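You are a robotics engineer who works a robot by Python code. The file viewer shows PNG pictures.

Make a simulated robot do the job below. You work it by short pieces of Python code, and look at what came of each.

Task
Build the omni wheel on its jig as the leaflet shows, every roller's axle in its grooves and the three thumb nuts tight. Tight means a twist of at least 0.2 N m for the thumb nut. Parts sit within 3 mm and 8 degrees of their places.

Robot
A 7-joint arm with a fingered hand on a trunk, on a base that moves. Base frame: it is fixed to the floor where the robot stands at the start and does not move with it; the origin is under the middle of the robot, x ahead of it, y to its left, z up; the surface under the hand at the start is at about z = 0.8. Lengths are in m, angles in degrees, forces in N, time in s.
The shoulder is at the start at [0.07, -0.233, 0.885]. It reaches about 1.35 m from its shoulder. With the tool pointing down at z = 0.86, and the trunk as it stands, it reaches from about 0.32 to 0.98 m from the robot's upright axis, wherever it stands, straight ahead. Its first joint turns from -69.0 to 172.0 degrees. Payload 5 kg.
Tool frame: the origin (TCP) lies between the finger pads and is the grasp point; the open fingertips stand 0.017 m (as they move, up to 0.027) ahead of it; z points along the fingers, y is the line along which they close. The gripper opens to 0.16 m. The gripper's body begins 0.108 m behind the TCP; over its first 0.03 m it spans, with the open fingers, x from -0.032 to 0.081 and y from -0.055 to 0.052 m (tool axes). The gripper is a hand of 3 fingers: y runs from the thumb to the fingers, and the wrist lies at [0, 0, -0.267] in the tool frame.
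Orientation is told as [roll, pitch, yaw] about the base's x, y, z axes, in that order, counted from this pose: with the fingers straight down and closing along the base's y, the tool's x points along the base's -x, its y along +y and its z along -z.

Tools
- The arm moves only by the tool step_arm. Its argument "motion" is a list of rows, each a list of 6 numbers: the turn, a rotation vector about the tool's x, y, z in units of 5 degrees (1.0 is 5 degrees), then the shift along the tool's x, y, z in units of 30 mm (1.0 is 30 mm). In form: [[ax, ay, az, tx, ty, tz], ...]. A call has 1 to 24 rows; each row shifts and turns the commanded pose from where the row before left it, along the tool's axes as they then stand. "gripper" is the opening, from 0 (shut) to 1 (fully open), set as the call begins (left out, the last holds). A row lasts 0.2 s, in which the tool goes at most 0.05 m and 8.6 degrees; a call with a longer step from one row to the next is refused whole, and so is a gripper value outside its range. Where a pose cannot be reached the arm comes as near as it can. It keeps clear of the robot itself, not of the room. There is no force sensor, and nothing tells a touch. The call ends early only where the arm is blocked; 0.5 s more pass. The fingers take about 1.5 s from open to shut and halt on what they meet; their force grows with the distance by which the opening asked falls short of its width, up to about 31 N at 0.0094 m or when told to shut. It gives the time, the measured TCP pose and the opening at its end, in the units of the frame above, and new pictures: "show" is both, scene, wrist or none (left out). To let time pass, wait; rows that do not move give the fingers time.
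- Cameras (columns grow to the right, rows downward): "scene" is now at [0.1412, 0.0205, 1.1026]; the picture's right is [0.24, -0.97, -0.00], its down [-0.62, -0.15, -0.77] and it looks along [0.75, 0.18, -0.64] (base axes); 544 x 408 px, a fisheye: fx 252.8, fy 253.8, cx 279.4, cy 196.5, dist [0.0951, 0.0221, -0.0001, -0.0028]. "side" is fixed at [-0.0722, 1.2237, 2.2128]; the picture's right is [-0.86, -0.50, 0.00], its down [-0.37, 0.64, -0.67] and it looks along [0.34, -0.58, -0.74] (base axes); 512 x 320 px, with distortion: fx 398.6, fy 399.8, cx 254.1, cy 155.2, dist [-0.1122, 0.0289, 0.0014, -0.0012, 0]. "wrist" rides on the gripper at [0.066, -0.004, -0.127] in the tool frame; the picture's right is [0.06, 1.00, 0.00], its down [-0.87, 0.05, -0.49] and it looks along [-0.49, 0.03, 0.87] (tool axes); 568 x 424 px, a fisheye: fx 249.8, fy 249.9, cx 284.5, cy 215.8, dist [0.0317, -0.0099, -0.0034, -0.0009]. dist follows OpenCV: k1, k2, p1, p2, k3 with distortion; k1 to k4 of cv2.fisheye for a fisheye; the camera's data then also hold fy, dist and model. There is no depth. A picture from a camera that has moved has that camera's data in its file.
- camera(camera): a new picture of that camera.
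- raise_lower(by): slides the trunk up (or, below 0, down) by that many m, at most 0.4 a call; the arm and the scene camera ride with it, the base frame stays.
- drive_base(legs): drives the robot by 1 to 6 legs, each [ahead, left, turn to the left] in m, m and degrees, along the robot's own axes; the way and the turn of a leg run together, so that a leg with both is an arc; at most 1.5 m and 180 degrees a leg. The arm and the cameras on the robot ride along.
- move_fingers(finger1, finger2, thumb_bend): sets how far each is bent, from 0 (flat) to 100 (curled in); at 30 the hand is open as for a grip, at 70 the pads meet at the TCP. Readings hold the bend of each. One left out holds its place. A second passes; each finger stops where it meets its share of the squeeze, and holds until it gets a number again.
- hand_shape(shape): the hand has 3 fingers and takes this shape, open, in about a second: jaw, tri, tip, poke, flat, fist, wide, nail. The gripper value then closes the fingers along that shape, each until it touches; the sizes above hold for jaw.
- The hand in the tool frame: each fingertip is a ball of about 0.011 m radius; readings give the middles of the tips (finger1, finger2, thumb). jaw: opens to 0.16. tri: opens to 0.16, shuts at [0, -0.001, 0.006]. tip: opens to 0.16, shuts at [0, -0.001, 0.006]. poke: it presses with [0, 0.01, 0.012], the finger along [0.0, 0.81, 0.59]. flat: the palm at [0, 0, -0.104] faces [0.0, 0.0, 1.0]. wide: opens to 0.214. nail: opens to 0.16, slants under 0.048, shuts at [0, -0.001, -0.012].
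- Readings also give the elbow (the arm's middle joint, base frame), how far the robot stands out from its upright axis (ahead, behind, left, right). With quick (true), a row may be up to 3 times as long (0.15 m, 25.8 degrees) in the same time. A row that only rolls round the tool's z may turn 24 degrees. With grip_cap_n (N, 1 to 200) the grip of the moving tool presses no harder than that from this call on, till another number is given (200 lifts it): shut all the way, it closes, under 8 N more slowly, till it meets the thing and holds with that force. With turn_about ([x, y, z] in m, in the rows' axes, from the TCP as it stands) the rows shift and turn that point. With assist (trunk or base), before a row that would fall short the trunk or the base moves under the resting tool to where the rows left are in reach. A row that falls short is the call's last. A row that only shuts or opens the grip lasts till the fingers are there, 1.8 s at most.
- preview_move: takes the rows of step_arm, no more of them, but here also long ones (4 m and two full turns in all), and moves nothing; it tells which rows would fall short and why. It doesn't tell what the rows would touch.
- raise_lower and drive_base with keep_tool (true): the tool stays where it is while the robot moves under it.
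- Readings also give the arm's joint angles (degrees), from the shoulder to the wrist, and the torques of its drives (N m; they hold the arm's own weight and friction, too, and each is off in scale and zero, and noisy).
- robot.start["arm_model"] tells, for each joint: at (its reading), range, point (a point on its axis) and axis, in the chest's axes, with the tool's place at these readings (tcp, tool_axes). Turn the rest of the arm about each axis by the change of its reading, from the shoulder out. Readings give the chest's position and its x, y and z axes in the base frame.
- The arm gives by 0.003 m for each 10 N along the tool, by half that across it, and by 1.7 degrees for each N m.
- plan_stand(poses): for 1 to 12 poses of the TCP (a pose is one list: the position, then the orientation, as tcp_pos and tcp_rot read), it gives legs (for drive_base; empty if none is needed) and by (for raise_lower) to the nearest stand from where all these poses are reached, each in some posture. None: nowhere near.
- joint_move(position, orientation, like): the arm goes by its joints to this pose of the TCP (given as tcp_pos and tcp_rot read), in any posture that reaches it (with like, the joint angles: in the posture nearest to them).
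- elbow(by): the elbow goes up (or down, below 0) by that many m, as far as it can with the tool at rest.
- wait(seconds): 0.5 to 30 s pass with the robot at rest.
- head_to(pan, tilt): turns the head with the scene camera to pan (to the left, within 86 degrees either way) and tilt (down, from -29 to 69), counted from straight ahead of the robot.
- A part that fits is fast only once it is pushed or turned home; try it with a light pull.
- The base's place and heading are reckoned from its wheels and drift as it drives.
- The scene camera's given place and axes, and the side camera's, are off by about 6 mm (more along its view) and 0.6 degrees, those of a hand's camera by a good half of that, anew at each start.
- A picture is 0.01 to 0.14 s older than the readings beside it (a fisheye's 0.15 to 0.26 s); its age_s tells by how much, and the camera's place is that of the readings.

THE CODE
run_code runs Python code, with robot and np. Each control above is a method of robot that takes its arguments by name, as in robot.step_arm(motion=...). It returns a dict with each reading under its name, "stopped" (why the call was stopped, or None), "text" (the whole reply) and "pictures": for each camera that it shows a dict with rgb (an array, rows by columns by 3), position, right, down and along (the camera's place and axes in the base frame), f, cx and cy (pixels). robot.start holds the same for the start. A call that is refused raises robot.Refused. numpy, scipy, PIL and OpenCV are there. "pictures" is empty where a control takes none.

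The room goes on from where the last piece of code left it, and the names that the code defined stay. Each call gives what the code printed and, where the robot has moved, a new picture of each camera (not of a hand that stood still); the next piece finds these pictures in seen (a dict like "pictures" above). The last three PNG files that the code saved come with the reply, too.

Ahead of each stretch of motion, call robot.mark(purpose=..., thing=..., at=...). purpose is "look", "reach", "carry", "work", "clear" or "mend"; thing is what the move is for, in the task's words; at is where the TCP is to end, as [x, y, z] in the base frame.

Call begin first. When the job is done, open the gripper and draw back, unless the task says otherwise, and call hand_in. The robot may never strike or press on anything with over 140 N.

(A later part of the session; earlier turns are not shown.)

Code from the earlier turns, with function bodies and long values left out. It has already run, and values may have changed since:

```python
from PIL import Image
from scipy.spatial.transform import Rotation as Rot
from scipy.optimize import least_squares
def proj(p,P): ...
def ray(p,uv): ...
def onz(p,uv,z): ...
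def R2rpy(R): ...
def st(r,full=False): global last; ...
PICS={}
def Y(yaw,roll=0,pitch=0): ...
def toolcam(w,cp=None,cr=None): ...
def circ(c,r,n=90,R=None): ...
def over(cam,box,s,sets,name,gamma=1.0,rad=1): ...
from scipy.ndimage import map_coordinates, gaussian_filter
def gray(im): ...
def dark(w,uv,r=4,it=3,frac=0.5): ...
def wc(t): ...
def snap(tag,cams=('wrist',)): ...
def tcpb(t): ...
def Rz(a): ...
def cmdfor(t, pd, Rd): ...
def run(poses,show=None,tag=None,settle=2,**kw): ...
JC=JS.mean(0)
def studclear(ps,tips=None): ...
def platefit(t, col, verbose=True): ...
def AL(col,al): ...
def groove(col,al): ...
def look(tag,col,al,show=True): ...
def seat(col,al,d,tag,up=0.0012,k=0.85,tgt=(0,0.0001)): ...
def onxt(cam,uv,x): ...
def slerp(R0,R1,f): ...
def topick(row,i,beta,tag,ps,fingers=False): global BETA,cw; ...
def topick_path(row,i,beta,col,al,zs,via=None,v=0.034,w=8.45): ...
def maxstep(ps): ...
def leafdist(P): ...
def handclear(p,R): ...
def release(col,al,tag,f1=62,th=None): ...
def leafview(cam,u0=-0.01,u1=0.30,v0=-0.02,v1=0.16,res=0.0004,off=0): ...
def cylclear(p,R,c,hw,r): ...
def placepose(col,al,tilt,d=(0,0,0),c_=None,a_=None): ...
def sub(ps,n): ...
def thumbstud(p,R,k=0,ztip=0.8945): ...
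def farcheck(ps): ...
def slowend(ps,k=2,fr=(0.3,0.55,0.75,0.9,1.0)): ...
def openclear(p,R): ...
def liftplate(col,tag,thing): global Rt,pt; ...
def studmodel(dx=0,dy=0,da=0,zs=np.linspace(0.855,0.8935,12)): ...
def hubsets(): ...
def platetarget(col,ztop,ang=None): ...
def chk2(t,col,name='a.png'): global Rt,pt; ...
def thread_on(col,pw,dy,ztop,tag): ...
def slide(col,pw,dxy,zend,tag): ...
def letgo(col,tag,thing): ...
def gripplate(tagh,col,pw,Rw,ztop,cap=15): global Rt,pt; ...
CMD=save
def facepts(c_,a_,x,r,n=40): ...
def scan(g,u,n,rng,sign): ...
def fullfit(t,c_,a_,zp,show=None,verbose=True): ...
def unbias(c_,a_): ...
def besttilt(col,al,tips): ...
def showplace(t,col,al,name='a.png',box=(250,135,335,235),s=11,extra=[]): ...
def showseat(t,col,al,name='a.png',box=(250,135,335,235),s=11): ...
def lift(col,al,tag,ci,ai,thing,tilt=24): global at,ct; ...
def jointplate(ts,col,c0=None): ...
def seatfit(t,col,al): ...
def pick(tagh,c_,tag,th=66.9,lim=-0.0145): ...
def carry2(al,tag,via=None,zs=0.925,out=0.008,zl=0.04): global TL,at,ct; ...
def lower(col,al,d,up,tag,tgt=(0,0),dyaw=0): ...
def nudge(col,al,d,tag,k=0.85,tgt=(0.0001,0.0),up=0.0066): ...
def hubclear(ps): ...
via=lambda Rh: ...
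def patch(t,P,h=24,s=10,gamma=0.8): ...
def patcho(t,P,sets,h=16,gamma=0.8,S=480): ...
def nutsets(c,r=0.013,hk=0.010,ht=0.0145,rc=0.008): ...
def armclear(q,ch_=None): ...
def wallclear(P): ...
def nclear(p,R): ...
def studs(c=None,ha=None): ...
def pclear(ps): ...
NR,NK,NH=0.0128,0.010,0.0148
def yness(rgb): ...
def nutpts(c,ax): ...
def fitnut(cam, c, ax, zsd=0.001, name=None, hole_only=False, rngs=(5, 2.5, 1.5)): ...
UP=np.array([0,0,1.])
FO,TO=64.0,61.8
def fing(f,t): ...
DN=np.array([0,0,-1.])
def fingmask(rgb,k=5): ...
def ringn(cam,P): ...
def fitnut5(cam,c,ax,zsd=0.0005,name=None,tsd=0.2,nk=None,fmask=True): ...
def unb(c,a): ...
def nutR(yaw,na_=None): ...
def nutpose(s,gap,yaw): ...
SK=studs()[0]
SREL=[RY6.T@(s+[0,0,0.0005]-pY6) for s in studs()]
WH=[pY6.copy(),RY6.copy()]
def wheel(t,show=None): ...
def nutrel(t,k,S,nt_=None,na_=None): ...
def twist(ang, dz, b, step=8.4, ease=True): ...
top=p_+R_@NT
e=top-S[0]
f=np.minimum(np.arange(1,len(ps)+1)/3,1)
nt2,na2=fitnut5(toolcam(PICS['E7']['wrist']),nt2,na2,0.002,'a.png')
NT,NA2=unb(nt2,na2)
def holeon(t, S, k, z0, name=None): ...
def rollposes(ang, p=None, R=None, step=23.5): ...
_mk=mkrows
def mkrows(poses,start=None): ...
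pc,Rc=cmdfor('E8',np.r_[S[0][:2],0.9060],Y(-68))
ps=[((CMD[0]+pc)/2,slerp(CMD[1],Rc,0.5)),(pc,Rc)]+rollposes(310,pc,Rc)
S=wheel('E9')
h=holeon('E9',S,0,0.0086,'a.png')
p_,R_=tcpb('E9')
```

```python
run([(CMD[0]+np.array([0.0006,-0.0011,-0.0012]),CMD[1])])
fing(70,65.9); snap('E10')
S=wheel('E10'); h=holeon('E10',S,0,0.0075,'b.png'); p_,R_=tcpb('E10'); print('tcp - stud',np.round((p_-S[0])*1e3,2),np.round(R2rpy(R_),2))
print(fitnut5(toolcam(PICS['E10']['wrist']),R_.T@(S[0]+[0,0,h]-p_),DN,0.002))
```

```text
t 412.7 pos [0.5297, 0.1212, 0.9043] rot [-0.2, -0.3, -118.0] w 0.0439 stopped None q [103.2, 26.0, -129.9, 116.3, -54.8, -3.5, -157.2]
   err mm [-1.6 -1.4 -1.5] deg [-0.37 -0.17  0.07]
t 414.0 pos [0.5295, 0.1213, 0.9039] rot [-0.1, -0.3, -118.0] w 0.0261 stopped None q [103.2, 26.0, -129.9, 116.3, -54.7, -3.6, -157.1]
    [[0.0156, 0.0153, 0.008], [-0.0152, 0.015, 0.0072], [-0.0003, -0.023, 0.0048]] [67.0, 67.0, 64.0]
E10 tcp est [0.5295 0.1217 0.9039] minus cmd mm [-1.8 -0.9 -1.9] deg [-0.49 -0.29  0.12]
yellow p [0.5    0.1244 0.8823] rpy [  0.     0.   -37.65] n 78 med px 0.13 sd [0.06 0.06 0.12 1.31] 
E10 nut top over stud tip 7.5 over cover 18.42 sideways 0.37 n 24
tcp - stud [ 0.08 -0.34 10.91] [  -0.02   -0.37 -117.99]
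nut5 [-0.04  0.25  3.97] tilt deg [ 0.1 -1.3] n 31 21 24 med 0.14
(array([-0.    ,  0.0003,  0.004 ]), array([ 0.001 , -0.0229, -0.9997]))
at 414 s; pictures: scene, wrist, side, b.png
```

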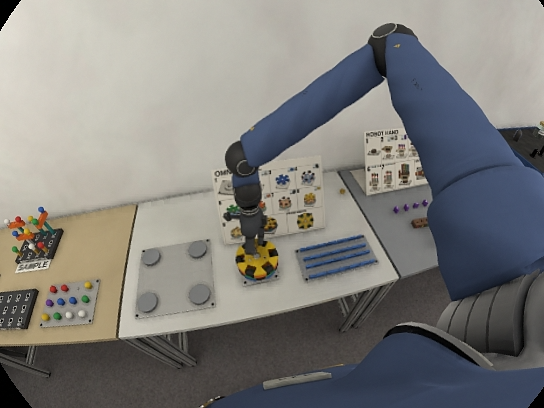

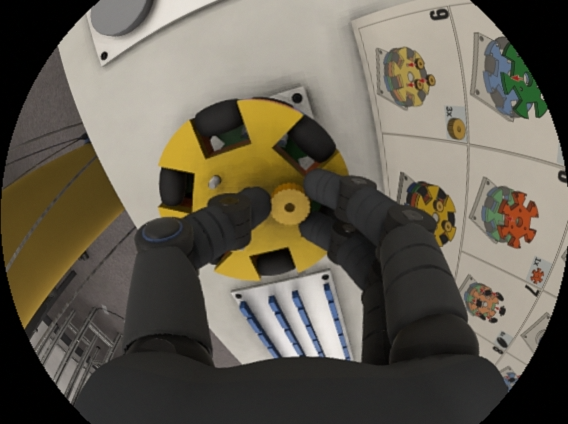

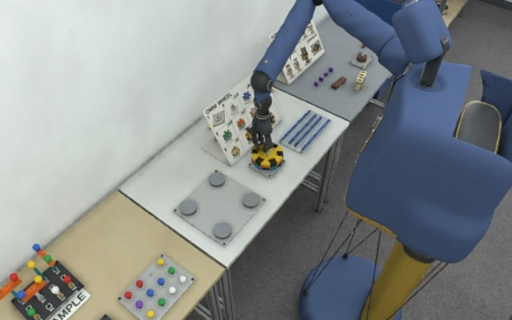

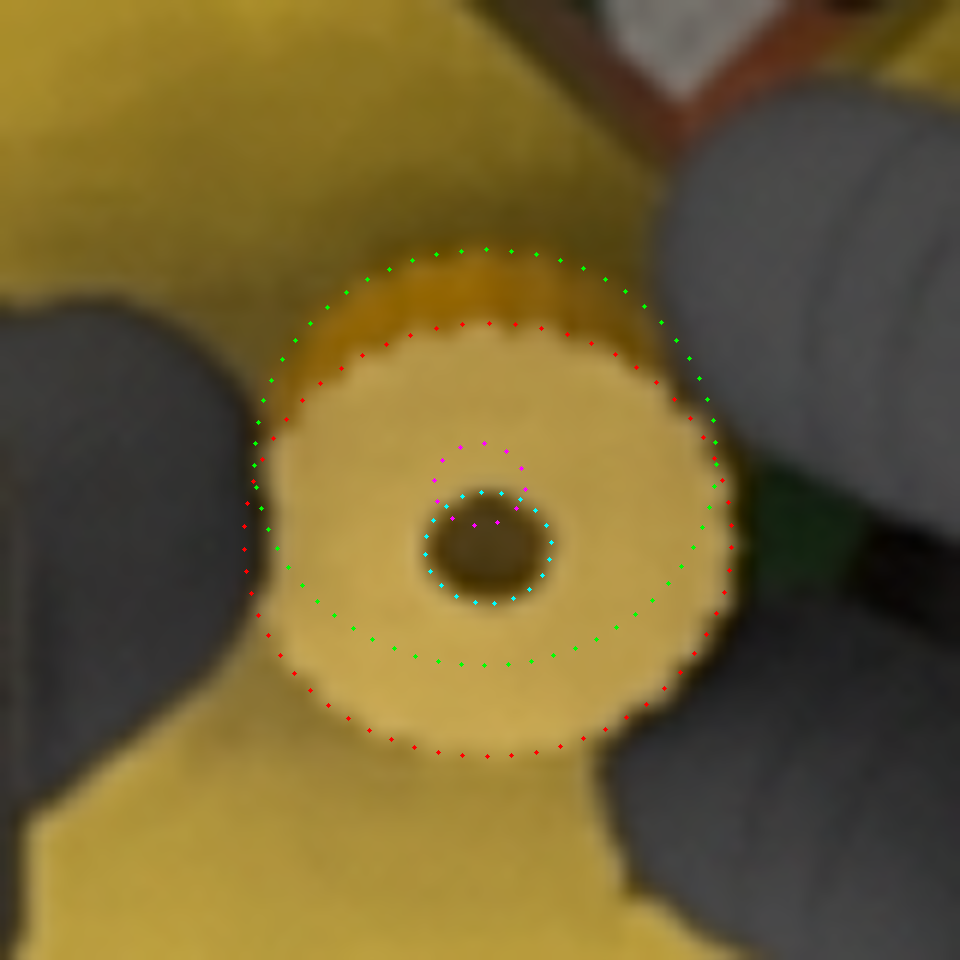

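```python
p1=CMD[0]-[0,0,0.0008]; ps=[(p1,CMD[1]@Rz(6))]+rollposes(-312,p1,CMD[1]@Rz(6))
run(ps,tag='E11'); print(last['fingertips'],last['bend'],last['joint torques'])
S=wheel('E11'); h=holeon('E11',S,0,0.007,'b.png'); p_,R_=tcpb('E11'); print('tcp - stud',np.round((p_-S[0])*1e3,2),np.round(R2rpy(R_),2))
_=fitnut5(toolcam(PICS['E11']['wrist']),R_.T@(S[0]+[0,0,h]-p_),DN,0.002)
```

```text
t 417.9 pos [0.5296, 0.1218, 0.9032] rot [-0.1, 0.2, -76.0] w 0.0228 stopped None q [87.6, 33.5, -108.4, 114.7, -72.8, -10.0, 156.0]
   err mm [-1.7 -0.8 -1.8] deg [-0.03 -0.34  0.07]
E11 tcp est [0.5298 0.1213 0.9038] minus cmd mm [-1.5 -1.3 -1.2] deg [-0.03 -0.33  0.04]
[[0.0152, 0.0122, 0.0067], [-0.0158, 0.0132, 0.0068], [-0.0007, -0.0222, 0.0066]] [69.0, 68.0, 66.0] [41.19, 1.81, 19.36, 1.03, -1.44, 1.11, 0.11]
yellow p [0.5005 0.1249 0.8836] rpy [  0.    0.  -38.9] n 102 med px 0.13 sd [0.05 0.04 0.1  1.21] 
E11 nut top over stud tip 8.26 over cover 19.18 sideways 0.37 n 24
tcp - stud [0.86 0.3  9.77] [ -0.12   0.18 -76.01]
nut5 [-1.26 -0.41  3.65] tilt deg [ 2.2 -0.9] n 24 16 24 med 0.15
at 418 s; pictures: scene, wrist, side, b.png
```

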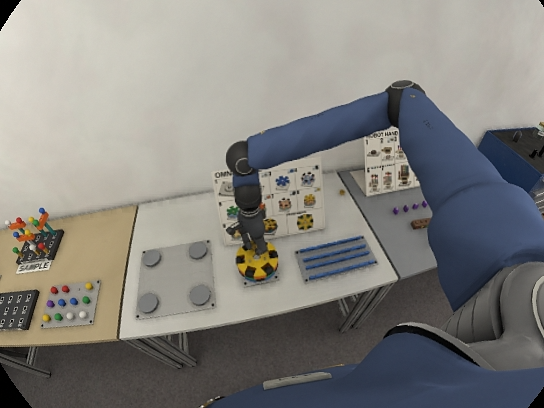

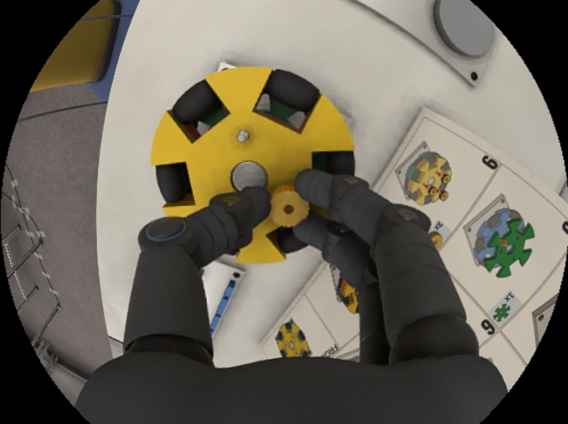

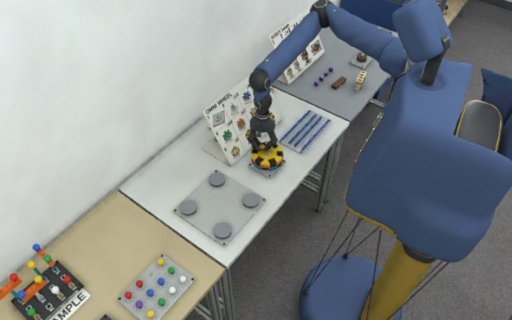

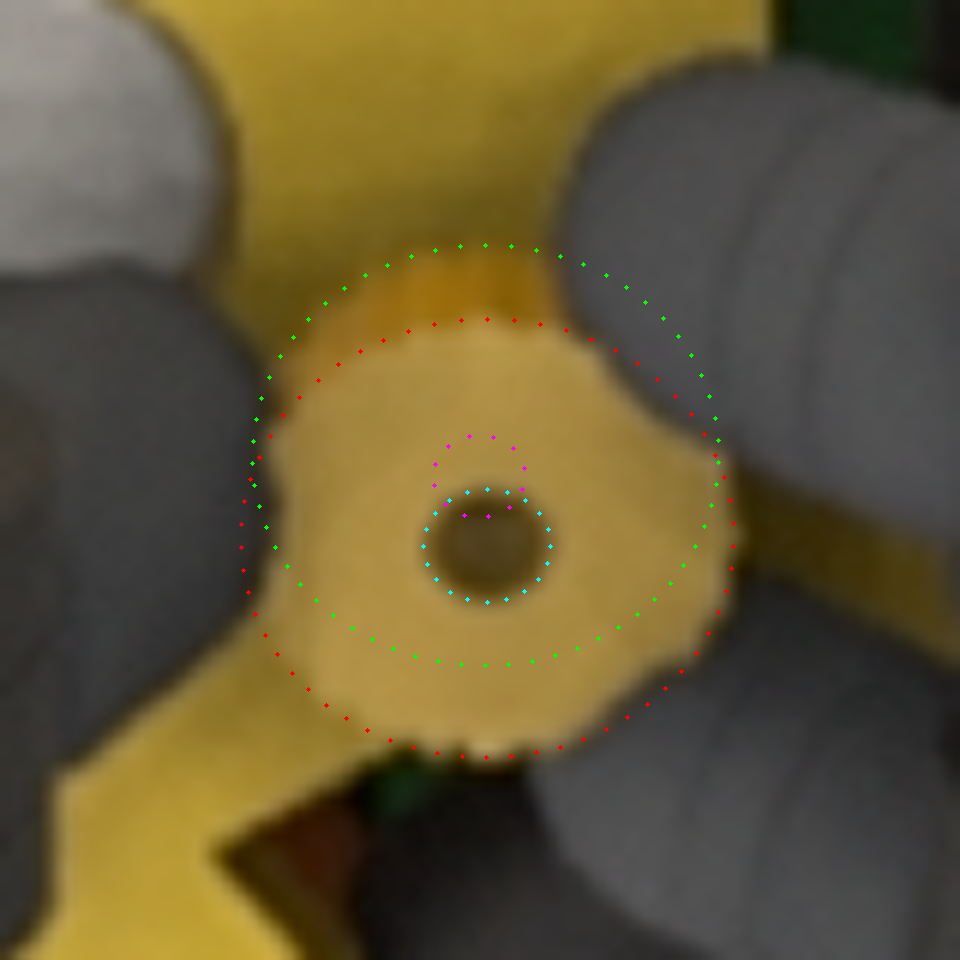

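```python
fing(63.5,TO); snap('E12')
S=wheel('E12'); h=holeon('E12',S,0,0.007); p_,R_=tcpb('E12'); print('tcp - stud',np.round((p_-S[0])*1e3,2),np.round(R2rpy(R_),2))
print(np.round((fitnut5(wc('E12'),S[0]+[0,0,h],UP,0.004)[0]-S[0])*1e3,2))
run(rollposes(318),tag='E13')
S=wheel('E13'); h=holeon('E13',S,0,0.007,'a.png'); p_,R_=tcpb('E13'); print('tcp - stud',np.round((p_-S[0])*1e3,2),np.round(R2rpy(R_),2))
print(np.round((fitnut5(wc('E13'),S[0]+[0,0,h],UP,0.004)[0]-S[0])*1e3,2))
```

```text
t 419.2 pos [0.527, 0.1211, 0.9035] rot [-0.2, 0.1, -75.7] w 0.0398 stopped None q [87.6, 33.5, -108.5, 114.7, -72.8, -10.0, 155.7]
    [[0.0156, 0.0217, 0.0071], [-0.0154, 0.0232, 0.0072], [-0.0003, -0.0303, 0.0053]] [64.0, 63.0, 61.0]
E12 tcp est [0.5278 0.1209 0.9039] minus cmd mm [-3.5 -1.8 -1.1] deg [-0.12 -0.29  0.34]
yellow p [0.4998 0.1256 0.8832] rpy [  0.     0.   -38.64] n 100 med px 0.15 sd [0.04 0.04 0.1  1.08] 
E12 nut top over stud tip 7.89 over cover 18.82 sideways 0.59 n 24
tcp - stud [ 0.23 -0.11  9.51] [ -0.16   0.13 -75.68]
nut5 [529.7  120.05 899.23] tilt deg [-2.7  1.3] n 35 23 24 med 0.15
[ 1.12 -1.22  5.06]
t 423.2 pos [0.5272, 0.1207, 0.904] rot [0.0, -0.2, -118.0] w 0.0415 stopped None q [102.6, 26.2, -129.8, 116.2, -54.7, -4.0, -157.5]
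   err mm [-4.1 -1.9 -1. ] deg [-0.38 -0.39  0.07]
E13 tcp est [0.5285 0.1204 0.9042] minus cmd mm [-2.7 -2.2 -0.8] deg [-0.36 -0.34  0.09]
yellow p [0.4999 0.1246 0.8825] rpy [  0.     0.   -38.69] n 91 med px 0.15 sd [0.06 0.06 0.12 1.24] 
E13 nut top over stud tip 6.98 over cover 17.9 sideways 0.57 n 24
tcp - stud [ 0.27  0.04 10.07] [  -0.02   -0.18 -117.95]
nut5 [529.02 119.55 899.68] tilt deg [0.2 1.6] n 45 26 24 med 0.15
[ 0.38 -0.68  6.23]
at 423 s; pictures: scene, wrist, side, a.png
```

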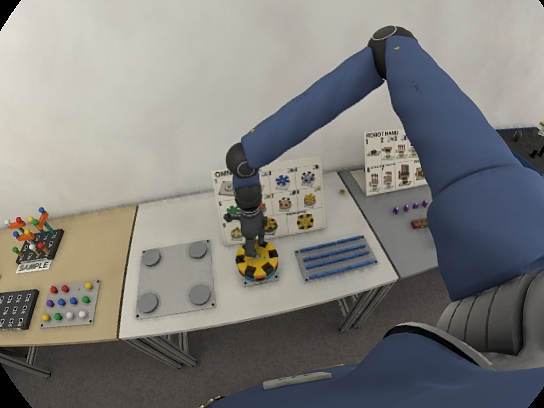

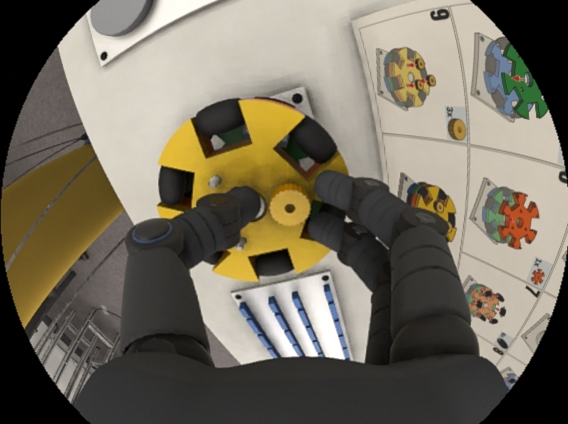

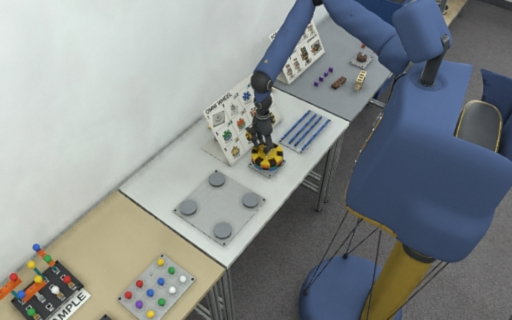

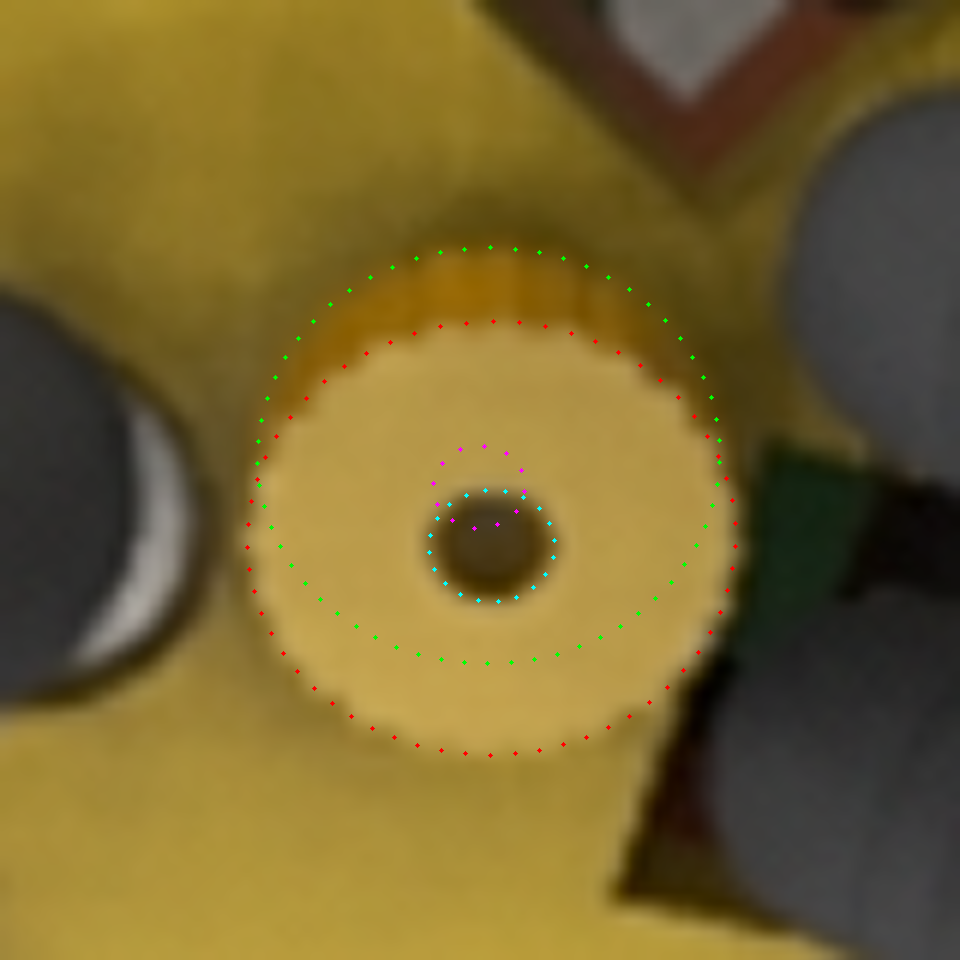

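```python
HOLE={}
def holeray(t,k):
    S=wheel(t); cam=wc(t); gg=gaussian_filter(gray(cam['rgb']),0.5); c=S[k]+[0,0,0.006]
    v=dark(PICS[t]['wrist'],proj(cam,c)[0],8,it=6); c=onz(cam,v[None],c[2])[0]
    for rng in (2,1.2):
        uh,nh=ringn(cam,circ(c,0.0033,32)); Eh,sh=scan(gg,uh,nh,rng,1); ok=sh>4
        s=least_squares(lambda y:(((proj(cam,circ(c+np.r_[y[:2]-1,0],0.0033,32))-Eh)*nh).sum(1)+(y[2]-1)*1000)[ok],np.ones(3),x_scale=1e-3,loss='cauchy',f_scale=0.5,diff_step=1e-6); c=c+np.r_[s.x[:2]-1,0]
    o=WH[1].T@(cam['position']-WH[0]); v=WH[1].T@(c-cam['position']); HOLE[t,k]=(o,v/np.linalg.norm(v)); return S
def trihole(ts,k):
    A=np.zeros((3,3)); b=np.zeros(3)
    for t in ts:
        if (t,k) not in HOLE: holeray(t,k)
        o,v=HOLE[t,k]; M=np.eye(3)-np.outer(v,v); A+=M; b+=M@o
    x=np.linalg.solve(A,b); r=[np.linalg.norm(np.cross(x-HOLE[t,k][0],HOLE[t,k][1]))*1e3 for t in ts]
    print(ts,'nut top over cover mm',round(x[2]*1e3,2),'xy - stud',np.round((x-SREL[k])[:2]*1e3,2),'miss',np.round(r,2)); return x
for ts in (['E8','E9'],['E12','E13'],['E10','E11'],['E6','E7']): trihole(ts,0)
S=wheel('E13')
```

```text
yellow p [0.5005 0.1253 0.8833] rpy [  0.     0.   -37.75] n 99 med px 0.12 sd [0.04 0.04 0.11 1.11] 
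yellow p [0.5001 0.1243 0.8826] rpy [  0.    0.  -37.7] n 91 med px 0.13 sd [0.06 0.06 0.12 1.31] 
['E8', 'E9'] nut top over cover mm 19.08 xy - stud [0.38 0.49] miss [0.04 0.04]
yellow p [0.4998 0.1256 0.8832] rpy [  0.     0.   -38.63] n 99 med px 0.14 sd [0.04 0.04 0.1  1.08] 
yellow p [0.4999 0.1246 0.8825] rpy [  0.     0.   -38.69] n 91 med px 0.15 sd [0.06 0.06 0.12 1.24] 
['E12', 'E13'] nut top over cover mm 18.41 xy - stud [0.47 0.41] miss [0.01 0.01]
yellow p [0.5    0.1244 0.8823] rpy [  0.     0.   -37.65] n 78 med px 0.13 sd [0.06 0.06 0.12 1.31] 
yellow p [0.5005 0.1249 0.8836] rpy [  0.    0.  -38.9] n 102 med px 0.13 sd [0.05 0.04 0.1  1.21] 
['E10', 'E11'] nut top over cover mm 18.84 xy - stud [0.32 0.26] miss [0.05 0.05]
yellow p [0.5003 0.1249 0.883 ] rpy [  0.     0.   -37.64] n 86 med px 0.19 sd [0.06 0.07 0.13 1.36] 
yellow p [0.5014 0.1256 0.8834] rpy [  0.     0.   -38.22] n 96 med px 0.14 sd [0.04 0.04 0.12 1.21] 
['E6', 'E7'] nut top over cover mm 23.84 xy - stud [-0.49  0.02] miss [0.35 0.35]
yellow p [0.4999 0.1246 0.8825] rpy [  0.     0.   -38.69] n 91 med px 0.15 sd [0.06 0.06 0.12 1.24]
at 423 s; pictures: none, as the robot has not moved
```

```python
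import io,contextlib
def quiet(f,*a,**k):
    with contextlib.redirect_stdout(io.StringIO()): return f(*a,**k)
CNT=[0]
def report(t,k):
    S=quiet(wheel,t); p_,R_=tcpb(t); ang=np.degrees(np.arctan2(WH[1][1,0],WH[1][0,0])); r=PICS[t]['r']
    ye=np.degrees(Rot.from_matrix(R_@PICS[t]['cmd'][1].T).as_rotvec()[2])
    print('  ',t,'wheel',np.round(WH[0],4),round(ang,2),'tcp-stud',np.round((p_-S[k])[:2]*1e3,2),'over cover',round((p_[2]-WH[0][2])*1e3,1),'yaw err',round(ye,2),'w',r['grip_width'],r['bend'],'J7',r['joint angles'][6],'tq7',r['joint torques'][6]); return S
def cycle(k,pre,dp=(0,0,0),ang=318,fc=70,tc=65.9,back=True,up=0.0):
    CNT[0]+=1; t=pre+str(CNT[0])
    quiet(fing,fc,tc); p1=CMD[0]+np.array(dp); R1=CMD[1]@Rz(6)
    quiet(run,[(p1,R1)]+rollposes(-(ang-6),p1,R1),tag=t+'a'); report(t+'a',k)
    quiet(fing,63.5,TO); quiet(snap,t+'b'); report(t+'b',k)
    if back:
        quiet(run,rollposes(ang),tag=t+'c'); report(t+'c',k)
        quiet(holeray,t+'b',k); quiet(holeray,t+'c',k); return trihole([t+'b',t+'c'],k)[2]
hs=[0.01841]
for dp in [(0.0002,0.0004,-0.0004),(0,0,-0.0004),(0,0,-0.0004)]:
    hs.append(cycle(0,'F',dp))
    if hs[-2]-hs[-1]<0.0003: break
print(np.round(np.array(hs)*1e3,2))
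```

```text
F1a wheel [0.5011 0.1253 0.8834] -38.9 tcp-stud [ 1.68 -0.28] over cover 19.4 yaw err 0.1 w 0.0236 [69.0, 69.0, 65.0] J7 156.4 tq7 0.43
   F1b wheel [0.5003 0.1254 0.8831] -38.56 tcp-stud [ 0.97 -0.3 ] over cover 20.0 yaw err 0.28 w 0.0409 [64.0, 64.0, 61.0] J7 156.2 tq7 0.16
   F1c wheel [0.4999 0.1246 0.8827] -38.49 tcp-stud [0.33 0.63] over cover 20.7 yaw err 0.21 w 0.042 [63.0, 63.0, 61.0] J7 -156.3 tq7 0.13
['F1b', 'F1c'] nut top over cover mm 17.03 xy - stud [0.78 0.11] miss [0.03 0.03]
   F2a wheel [0.5003 0.1252 0.8832] -38.38 tcp-stud [1.   0.07] over cover 19.7 yaw err 0.05 w 0.0229 [70.0, 69.0, 65.0] J7 155.8 tq7 0.15
   F2b wheel [0.5004 0.1252 0.8829] -38.45 tcp-stud [ 0.69 -0.  ] over cover 20.0 yaw err 0.07 w 0.0398 [64.0, 64.0, 61.0] J7 155.8 tq7 0.03
   F2c wheel [0.5001 0.1246 0.8827] -38.4 tcp-stud [0.3  0.55] over cover 20.5 yaw err 0.15 w 0.0415 [63.0, 63.0, 61.0] J7 -157.1 tq7 0.25
['F2b', 'F2c'] nut top over cover mm 16.42 xy - stud [0.67 0.09] miss [0.02 0.02]
   F3a wheel [0.501  0.1258 0.8838] -38.48 tcp-stud [ 1.48 -0.48] over cover 19.5 yaw err -0.03 w 0.0244 [69.0, 69.0, 64.0] J7 156.2 tq7 0.06
   F3b wheel [0.5004 0.1253 0.8831] -38.3 tcp-stud [ 0.59 -0.36] over cover 18.9 yaw err 0.17 w 0.039 [64.0, 64.0, 61.0] J7 156.0 tq7 0.1
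   F3c wheel [0.4994 0.1244 0.8827] -33.85 tcp-stud [ 1.01 -1.94] over cover 19.9 yaw err 0.29 w 0.0421 [63.0, 63.0, 60.0] J7 -157.7 tq7 0.2
['F3b', 'F3c'] nut top over cover mm 14.04 xy - stud [ 1.22 -0.19] miss [0.3 0.3]
[18.41 17.03 16.42 14.04]
at 455 s; pictures: scene, wrist, side
```

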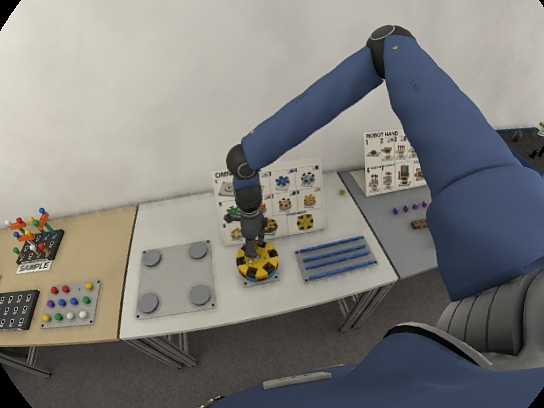

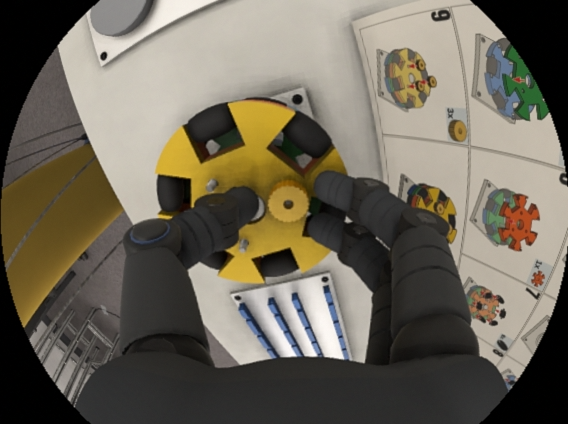

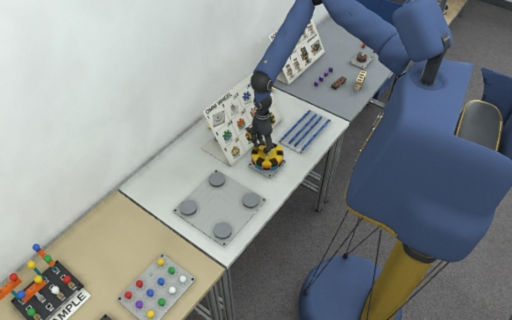

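```python
ims=[]
for t in ['m1','h1','m8','m10']:
    cam=wc(t); u=proj(cam,np.r_[JC[:2],0.82])[0]; dist=np.linalg.norm(cam['position']-JC); h_=int(250*0.075/dist)
    print(t,u,h_)
    ims.append(patch(t,np.r_[JC[:2],0.82],h_))
Image.fromarray(np.vstack([np.hstack(ims[:2]),np.hstack(ims[2:])])).save('a.png')
S=wheel('F3c','b.png'); h=holeon('F3c',S,0,0.005,'c.png'); print(np.round((fitnut5(wc('F3c'),S[0]+[0,0,h],UP,0.004)[0]-S[0])*1e3,2))
for t in ['E9','E13','F1c','F2c','F3c']:
    S=quiet(wheel,t); print(t,np.round((quiet(fitnut5,wc(t),S[0]+[0,0,0.006],UP,0.01)[0]-S[0])*1e3,2),np.round((quiet(fitnut5,wc(t),S[0]+[0,0,0.006],UP,0.01,tsd=0.005)[0]-S[0])*1e3,2))
```

```text
m1 [319.3839 261.9648] 54
h1 [493.2474  22.8028] 28
m8 [392.8415 224.663 ] 75
m10 [407.5887 231.5964] 81
yellow p [0.4994 0.1244 0.8827] rpy [  0.     0.   -33.85] n 95 med px 0.14 sd [0.06 0.06 0.12 1.11] 
F3c nut top over stud tip 3.29 over cover 14.21 sideways 1.05 n 24
nut5 [529.38 122.   896.9 ] tilt deg [-0.2  1.5] n 50 25 24 med 0.19
[ 0.99 -0.52  3.33]
E9 [ 0.41 -0.22  7.73] [ 0.36 -0.31  7.51]
E13 [ 0.39 -0.63  6.33] [ 0.41 -0.65  6.32]
F1c [ 0.44 -0.98  5.1 ] [ 0.42 -1.04  4.97]
F2c [ 0.36 -0.84  4.58] [ 0.33 -0.94  4.36]
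F3c [ 1.01 -0.48  3.41] [ 1.04 -0.48  3.46]
at 455 s; pictures: a.png, b.png, c.png
```

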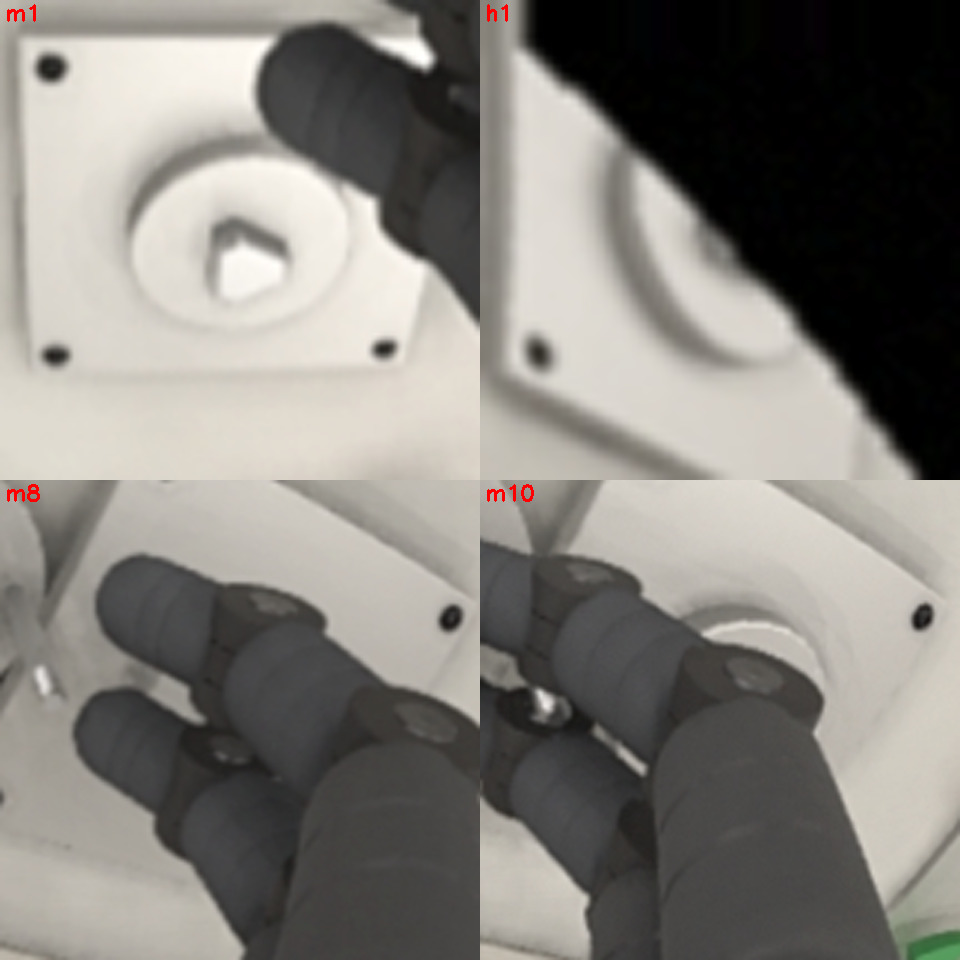

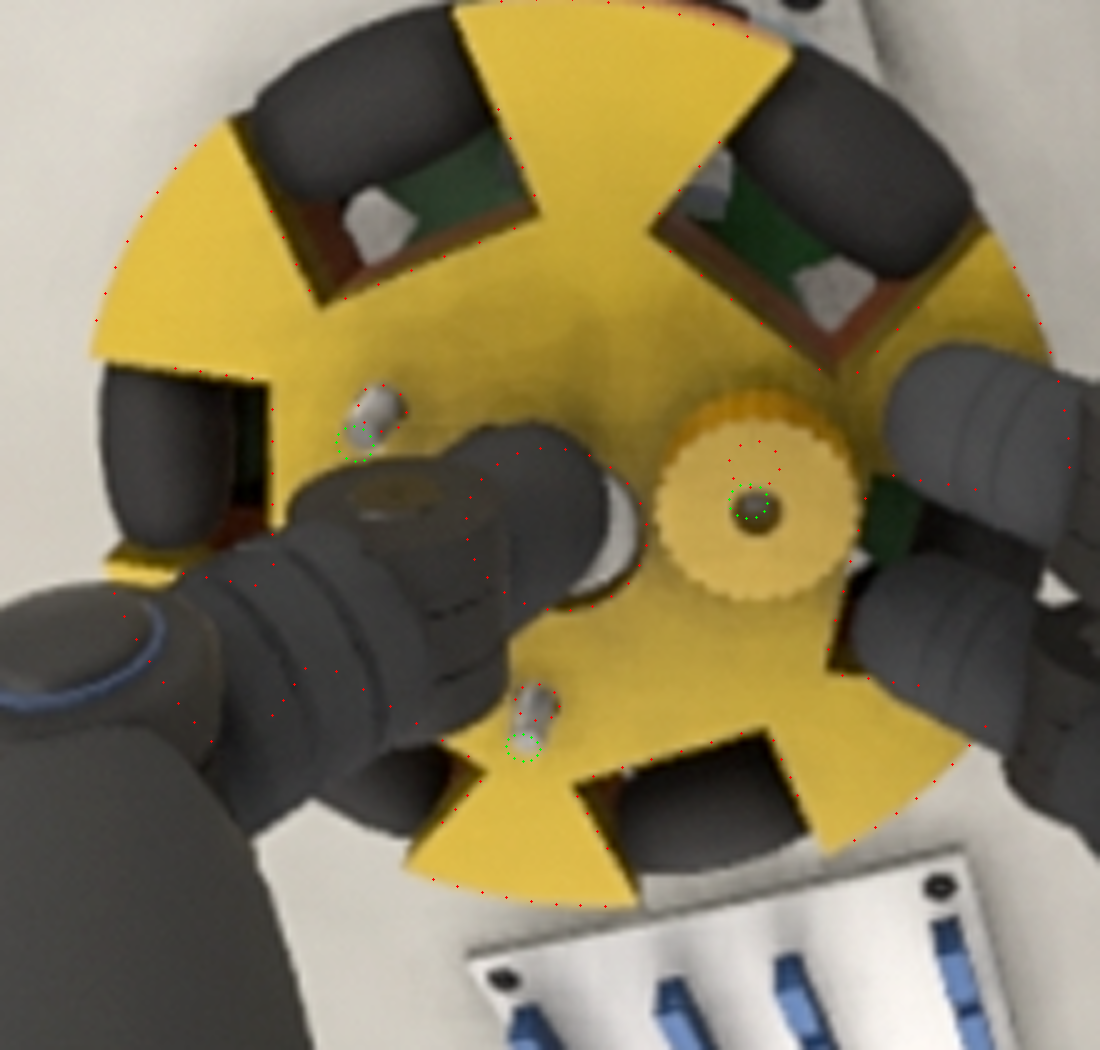

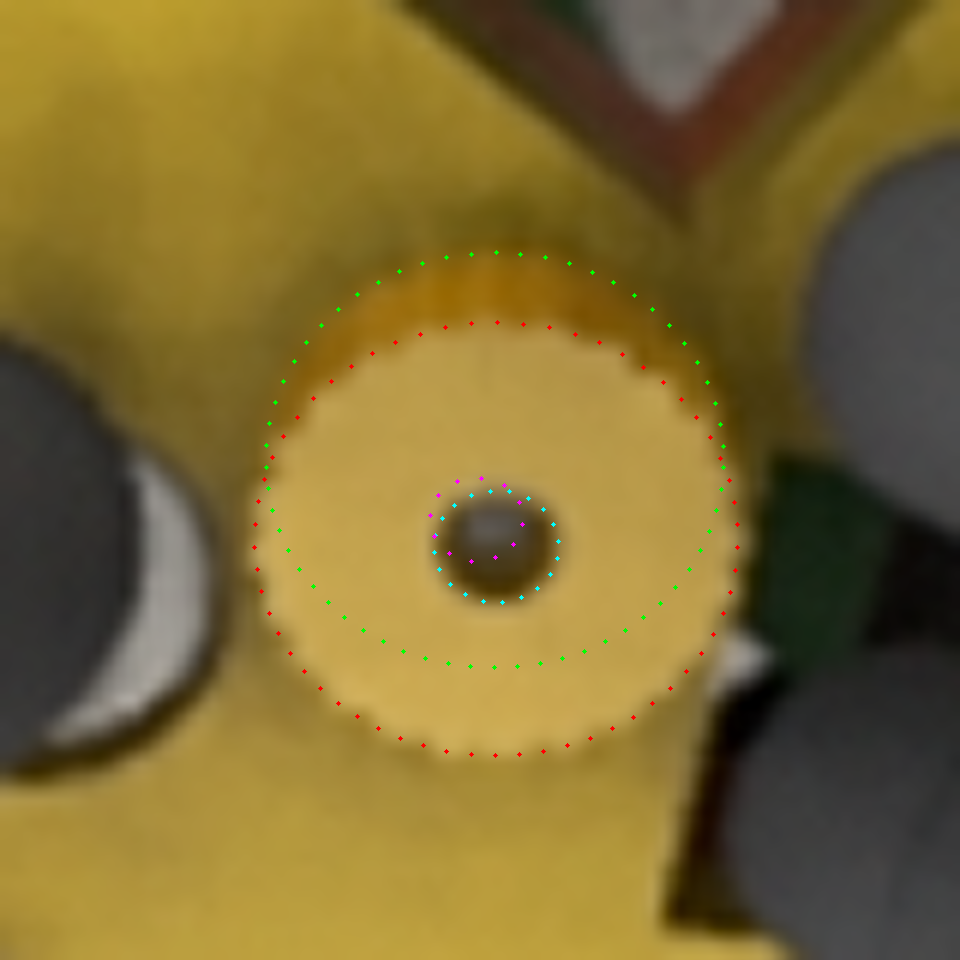

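```python
def tq7(n=6):
    v=[]
    for i in range(n):
        q=robot.camera(camera='side')
        if 'joint torques' in q: v.append(q['joint torques'][6])
    return v
robot.mark(purpose='work',thing='first thumb nut: turn it tight',at=[float(v) for v in SK[:2]]+[0.9025])
run([(CMD[0]+np.array([0.0,-0.0007,-0.0004]),CMD[1])],grip_cap_n=200)
fing(72.3,67.5); snap('G0'); S=report('G0',0); print(tq7())
run(rollposes(-50,step=16),tag='G1'); S=report('G1',0); print(last['fingertips'],last['joint torques'],tq7())
h=holeon('G1',S,0,0.004,'a.png')
```

```text
t 455.3 pos [0.5302, 0.1202, 0.9025] rot [-0.2, 0.0, -117.8] w 0.0421 stopped None q [102.7, 25.9, -130.8, 115.9, -53.5, -4.0, -157.7]
   err mm [-1.3 -2.1 -0.9] deg [-0.11 -0.31  0.27]
t 456.6 pos [0.5277, 0.1195, 0.9018] rot [-0.3, -0.1, -117.8] w 0.0175 stopped None q [102.7, 25.8, -130.7, 115.9, -53.6, -3.9, -157.6]
    [[0.0155, 0.0107, 0.0055], [-0.0158, -0.0005, 0.0019], [0.0001, -0.0182, 0.0056]] [70.0, 74.0, 68.0]
G0 tcp est [0.5281 0.1202 0.9023] minus cmd mm [-3.4 -2.1 -1. ] deg [-0.15 -0.22  0.22]
   G0 wheel [0.4994 0.1247 0.8822] -34.03 tcp-stud [-0.08 -2.72] over cover 20.1 yaw err 0.16 w 0.0175 [70.0, 74.0, 68.0] J7 -157.6 tq7 0.35
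[]
t 458.3 pos [0.5302, 0.1197, 0.9008] rot [-0.1, -0.5, -168.1] w 0.0163 stopped None q [97.1, 29.5, -122.3, 115.2, -61.4, -5.9, -109.5]
   err mm [-1.3 -2.6 -2.6] deg [-0.21  0.02 -0.03]
G1 tcp est [0.5296 0.1196 0.9013] minus cmd mm [-1.9 -2.8 -2.1] deg [-0.15  0.02 -0.08]
   G1 wheel [0.4989 0.1254 0.8812] -34.72 tcp-stud [ 0.73 -2.71] over cover 20.3 yaw err -0.06 w 0.0163 [72.0, 72.0, 65.0] J7 -109.5 tq7 0.08
[[0.0152, 0.0061, 0.0044], [-0.0152, 0.006, 0.0031], [0.0, -0.0218, 0.0052]] [43.62, -0.85, 20.66, -0.93, 0.69, 0.36, 0.08] []
G1 nut top over stud tip 2.02 over cover 12.94 sideways 1.17 n 19
at 458 s; pictures: scene, wrist, side, a.png
```

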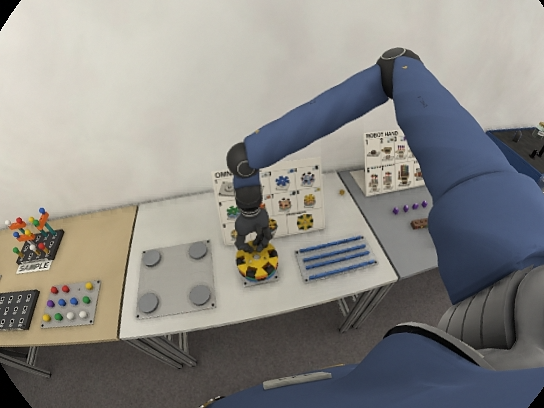

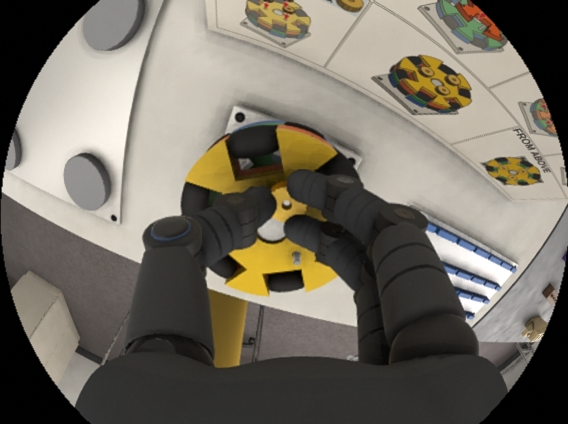

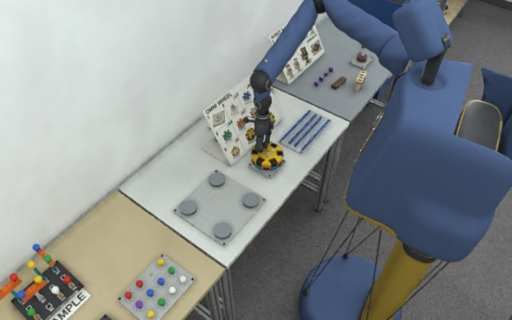

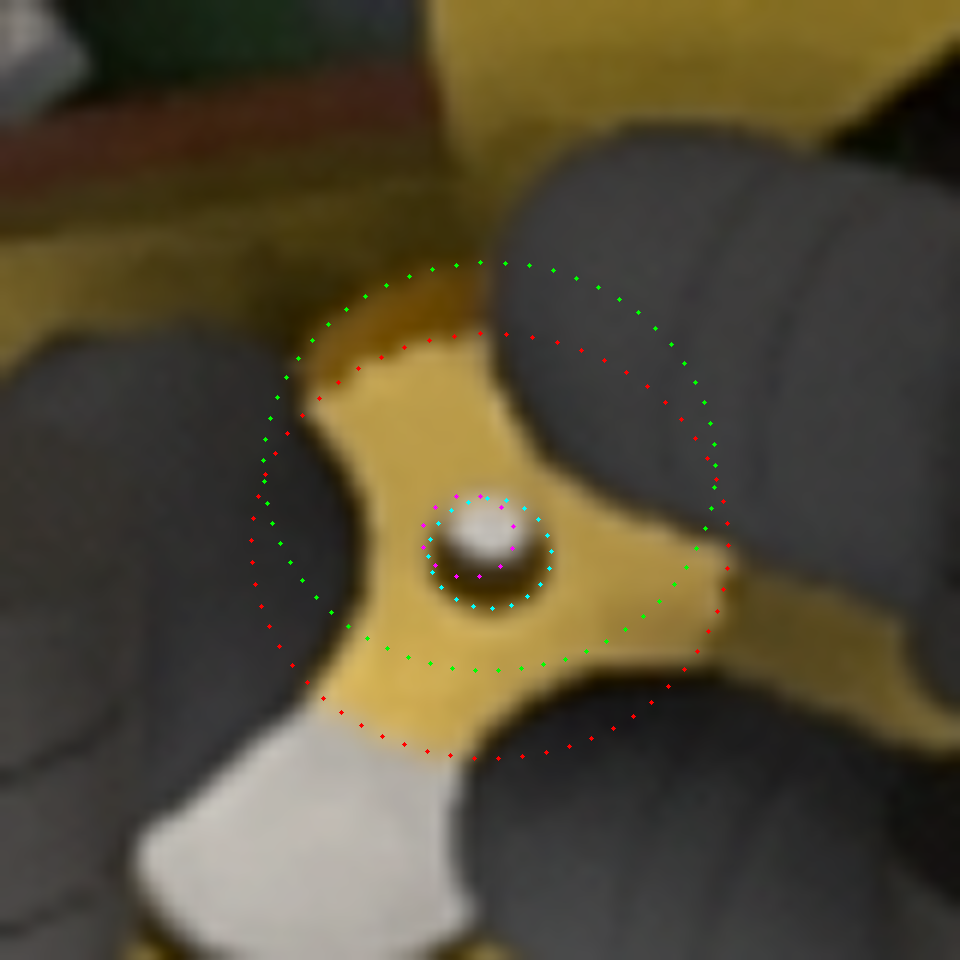

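```python
robot.mark(purpose='mend',thing='first thumb nut: grip it lower and centred',at=[float(v) for v in SK[:2]]+[0.901])
fing(63.5,TO); snap('G2'); S=report('G2',0)
h=holeon('G2',S,0,0.003,'a.png'); c_,a_=fitnut5(wc('G2'),S[0]+[0.0005,-0.0005,0.003],UP,0.01,tsd=0.005,name='b.png'); print(np.round((c_-S[0])*1e3,2))
quiet(holeray,'G2',0); quiet(holeray,'F3c',0); trihole(['G2','F3c'],0); S=quiet(wheel,'G2')
p_,R_=tcpb('G2'); print('nut in tool',np.round(R_.T@(c_-p_)*1e3,2),np.round(R2rpy(R_),2))
```

```text
t 459.5 pos [0.5285, 0.1204, 0.902] rot [0.1, -0.5, -168.0] w 0.0419 stopped None q [97.2, 29.3, -122.3, 115.3, -61.5, -6.0, -109.6]
    [[0.0153, 0.0255, 0.0055], [-0.0161, 0.0255, 0.0061], [-0.0003, -0.03, 0.0053]] [63.0, 63.0, 61.0]
G2 tcp est [0.5285 0.1201 0.9026] minus cmd mm [-2.9 -2.2 -0.8] deg [-0.4  -0.01  0.11]
   G2 wheel [0.499  0.1253 0.8826] -34.67 tcp-stud [ 0.64 -3.19] over cover 19.1 yaw err 0.16 w 0.0419 [63.0, 63.0, 61.0] J7 -109.6 tq7 0.19
G2 nut top over stud tip 2.08 over cover 13.0 sideways 1.15 n 19
nut5 [528.07 121.81 895.54] tilt deg [0.6 0.3] n 67 25 19 med 0.19
[ 0.08 -1.2   2.01]
['G2', 'F3c'] nut top over cover mm 13.45 xy - stud [ 1.09 -0.38] miss [0.18 0.18]
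nut in tool [-0.08 -2.08  6.13] [   0.08   -0.48 -167.92]
at 459 s; pictures: scene, wrist, side, a.png, b.png
```

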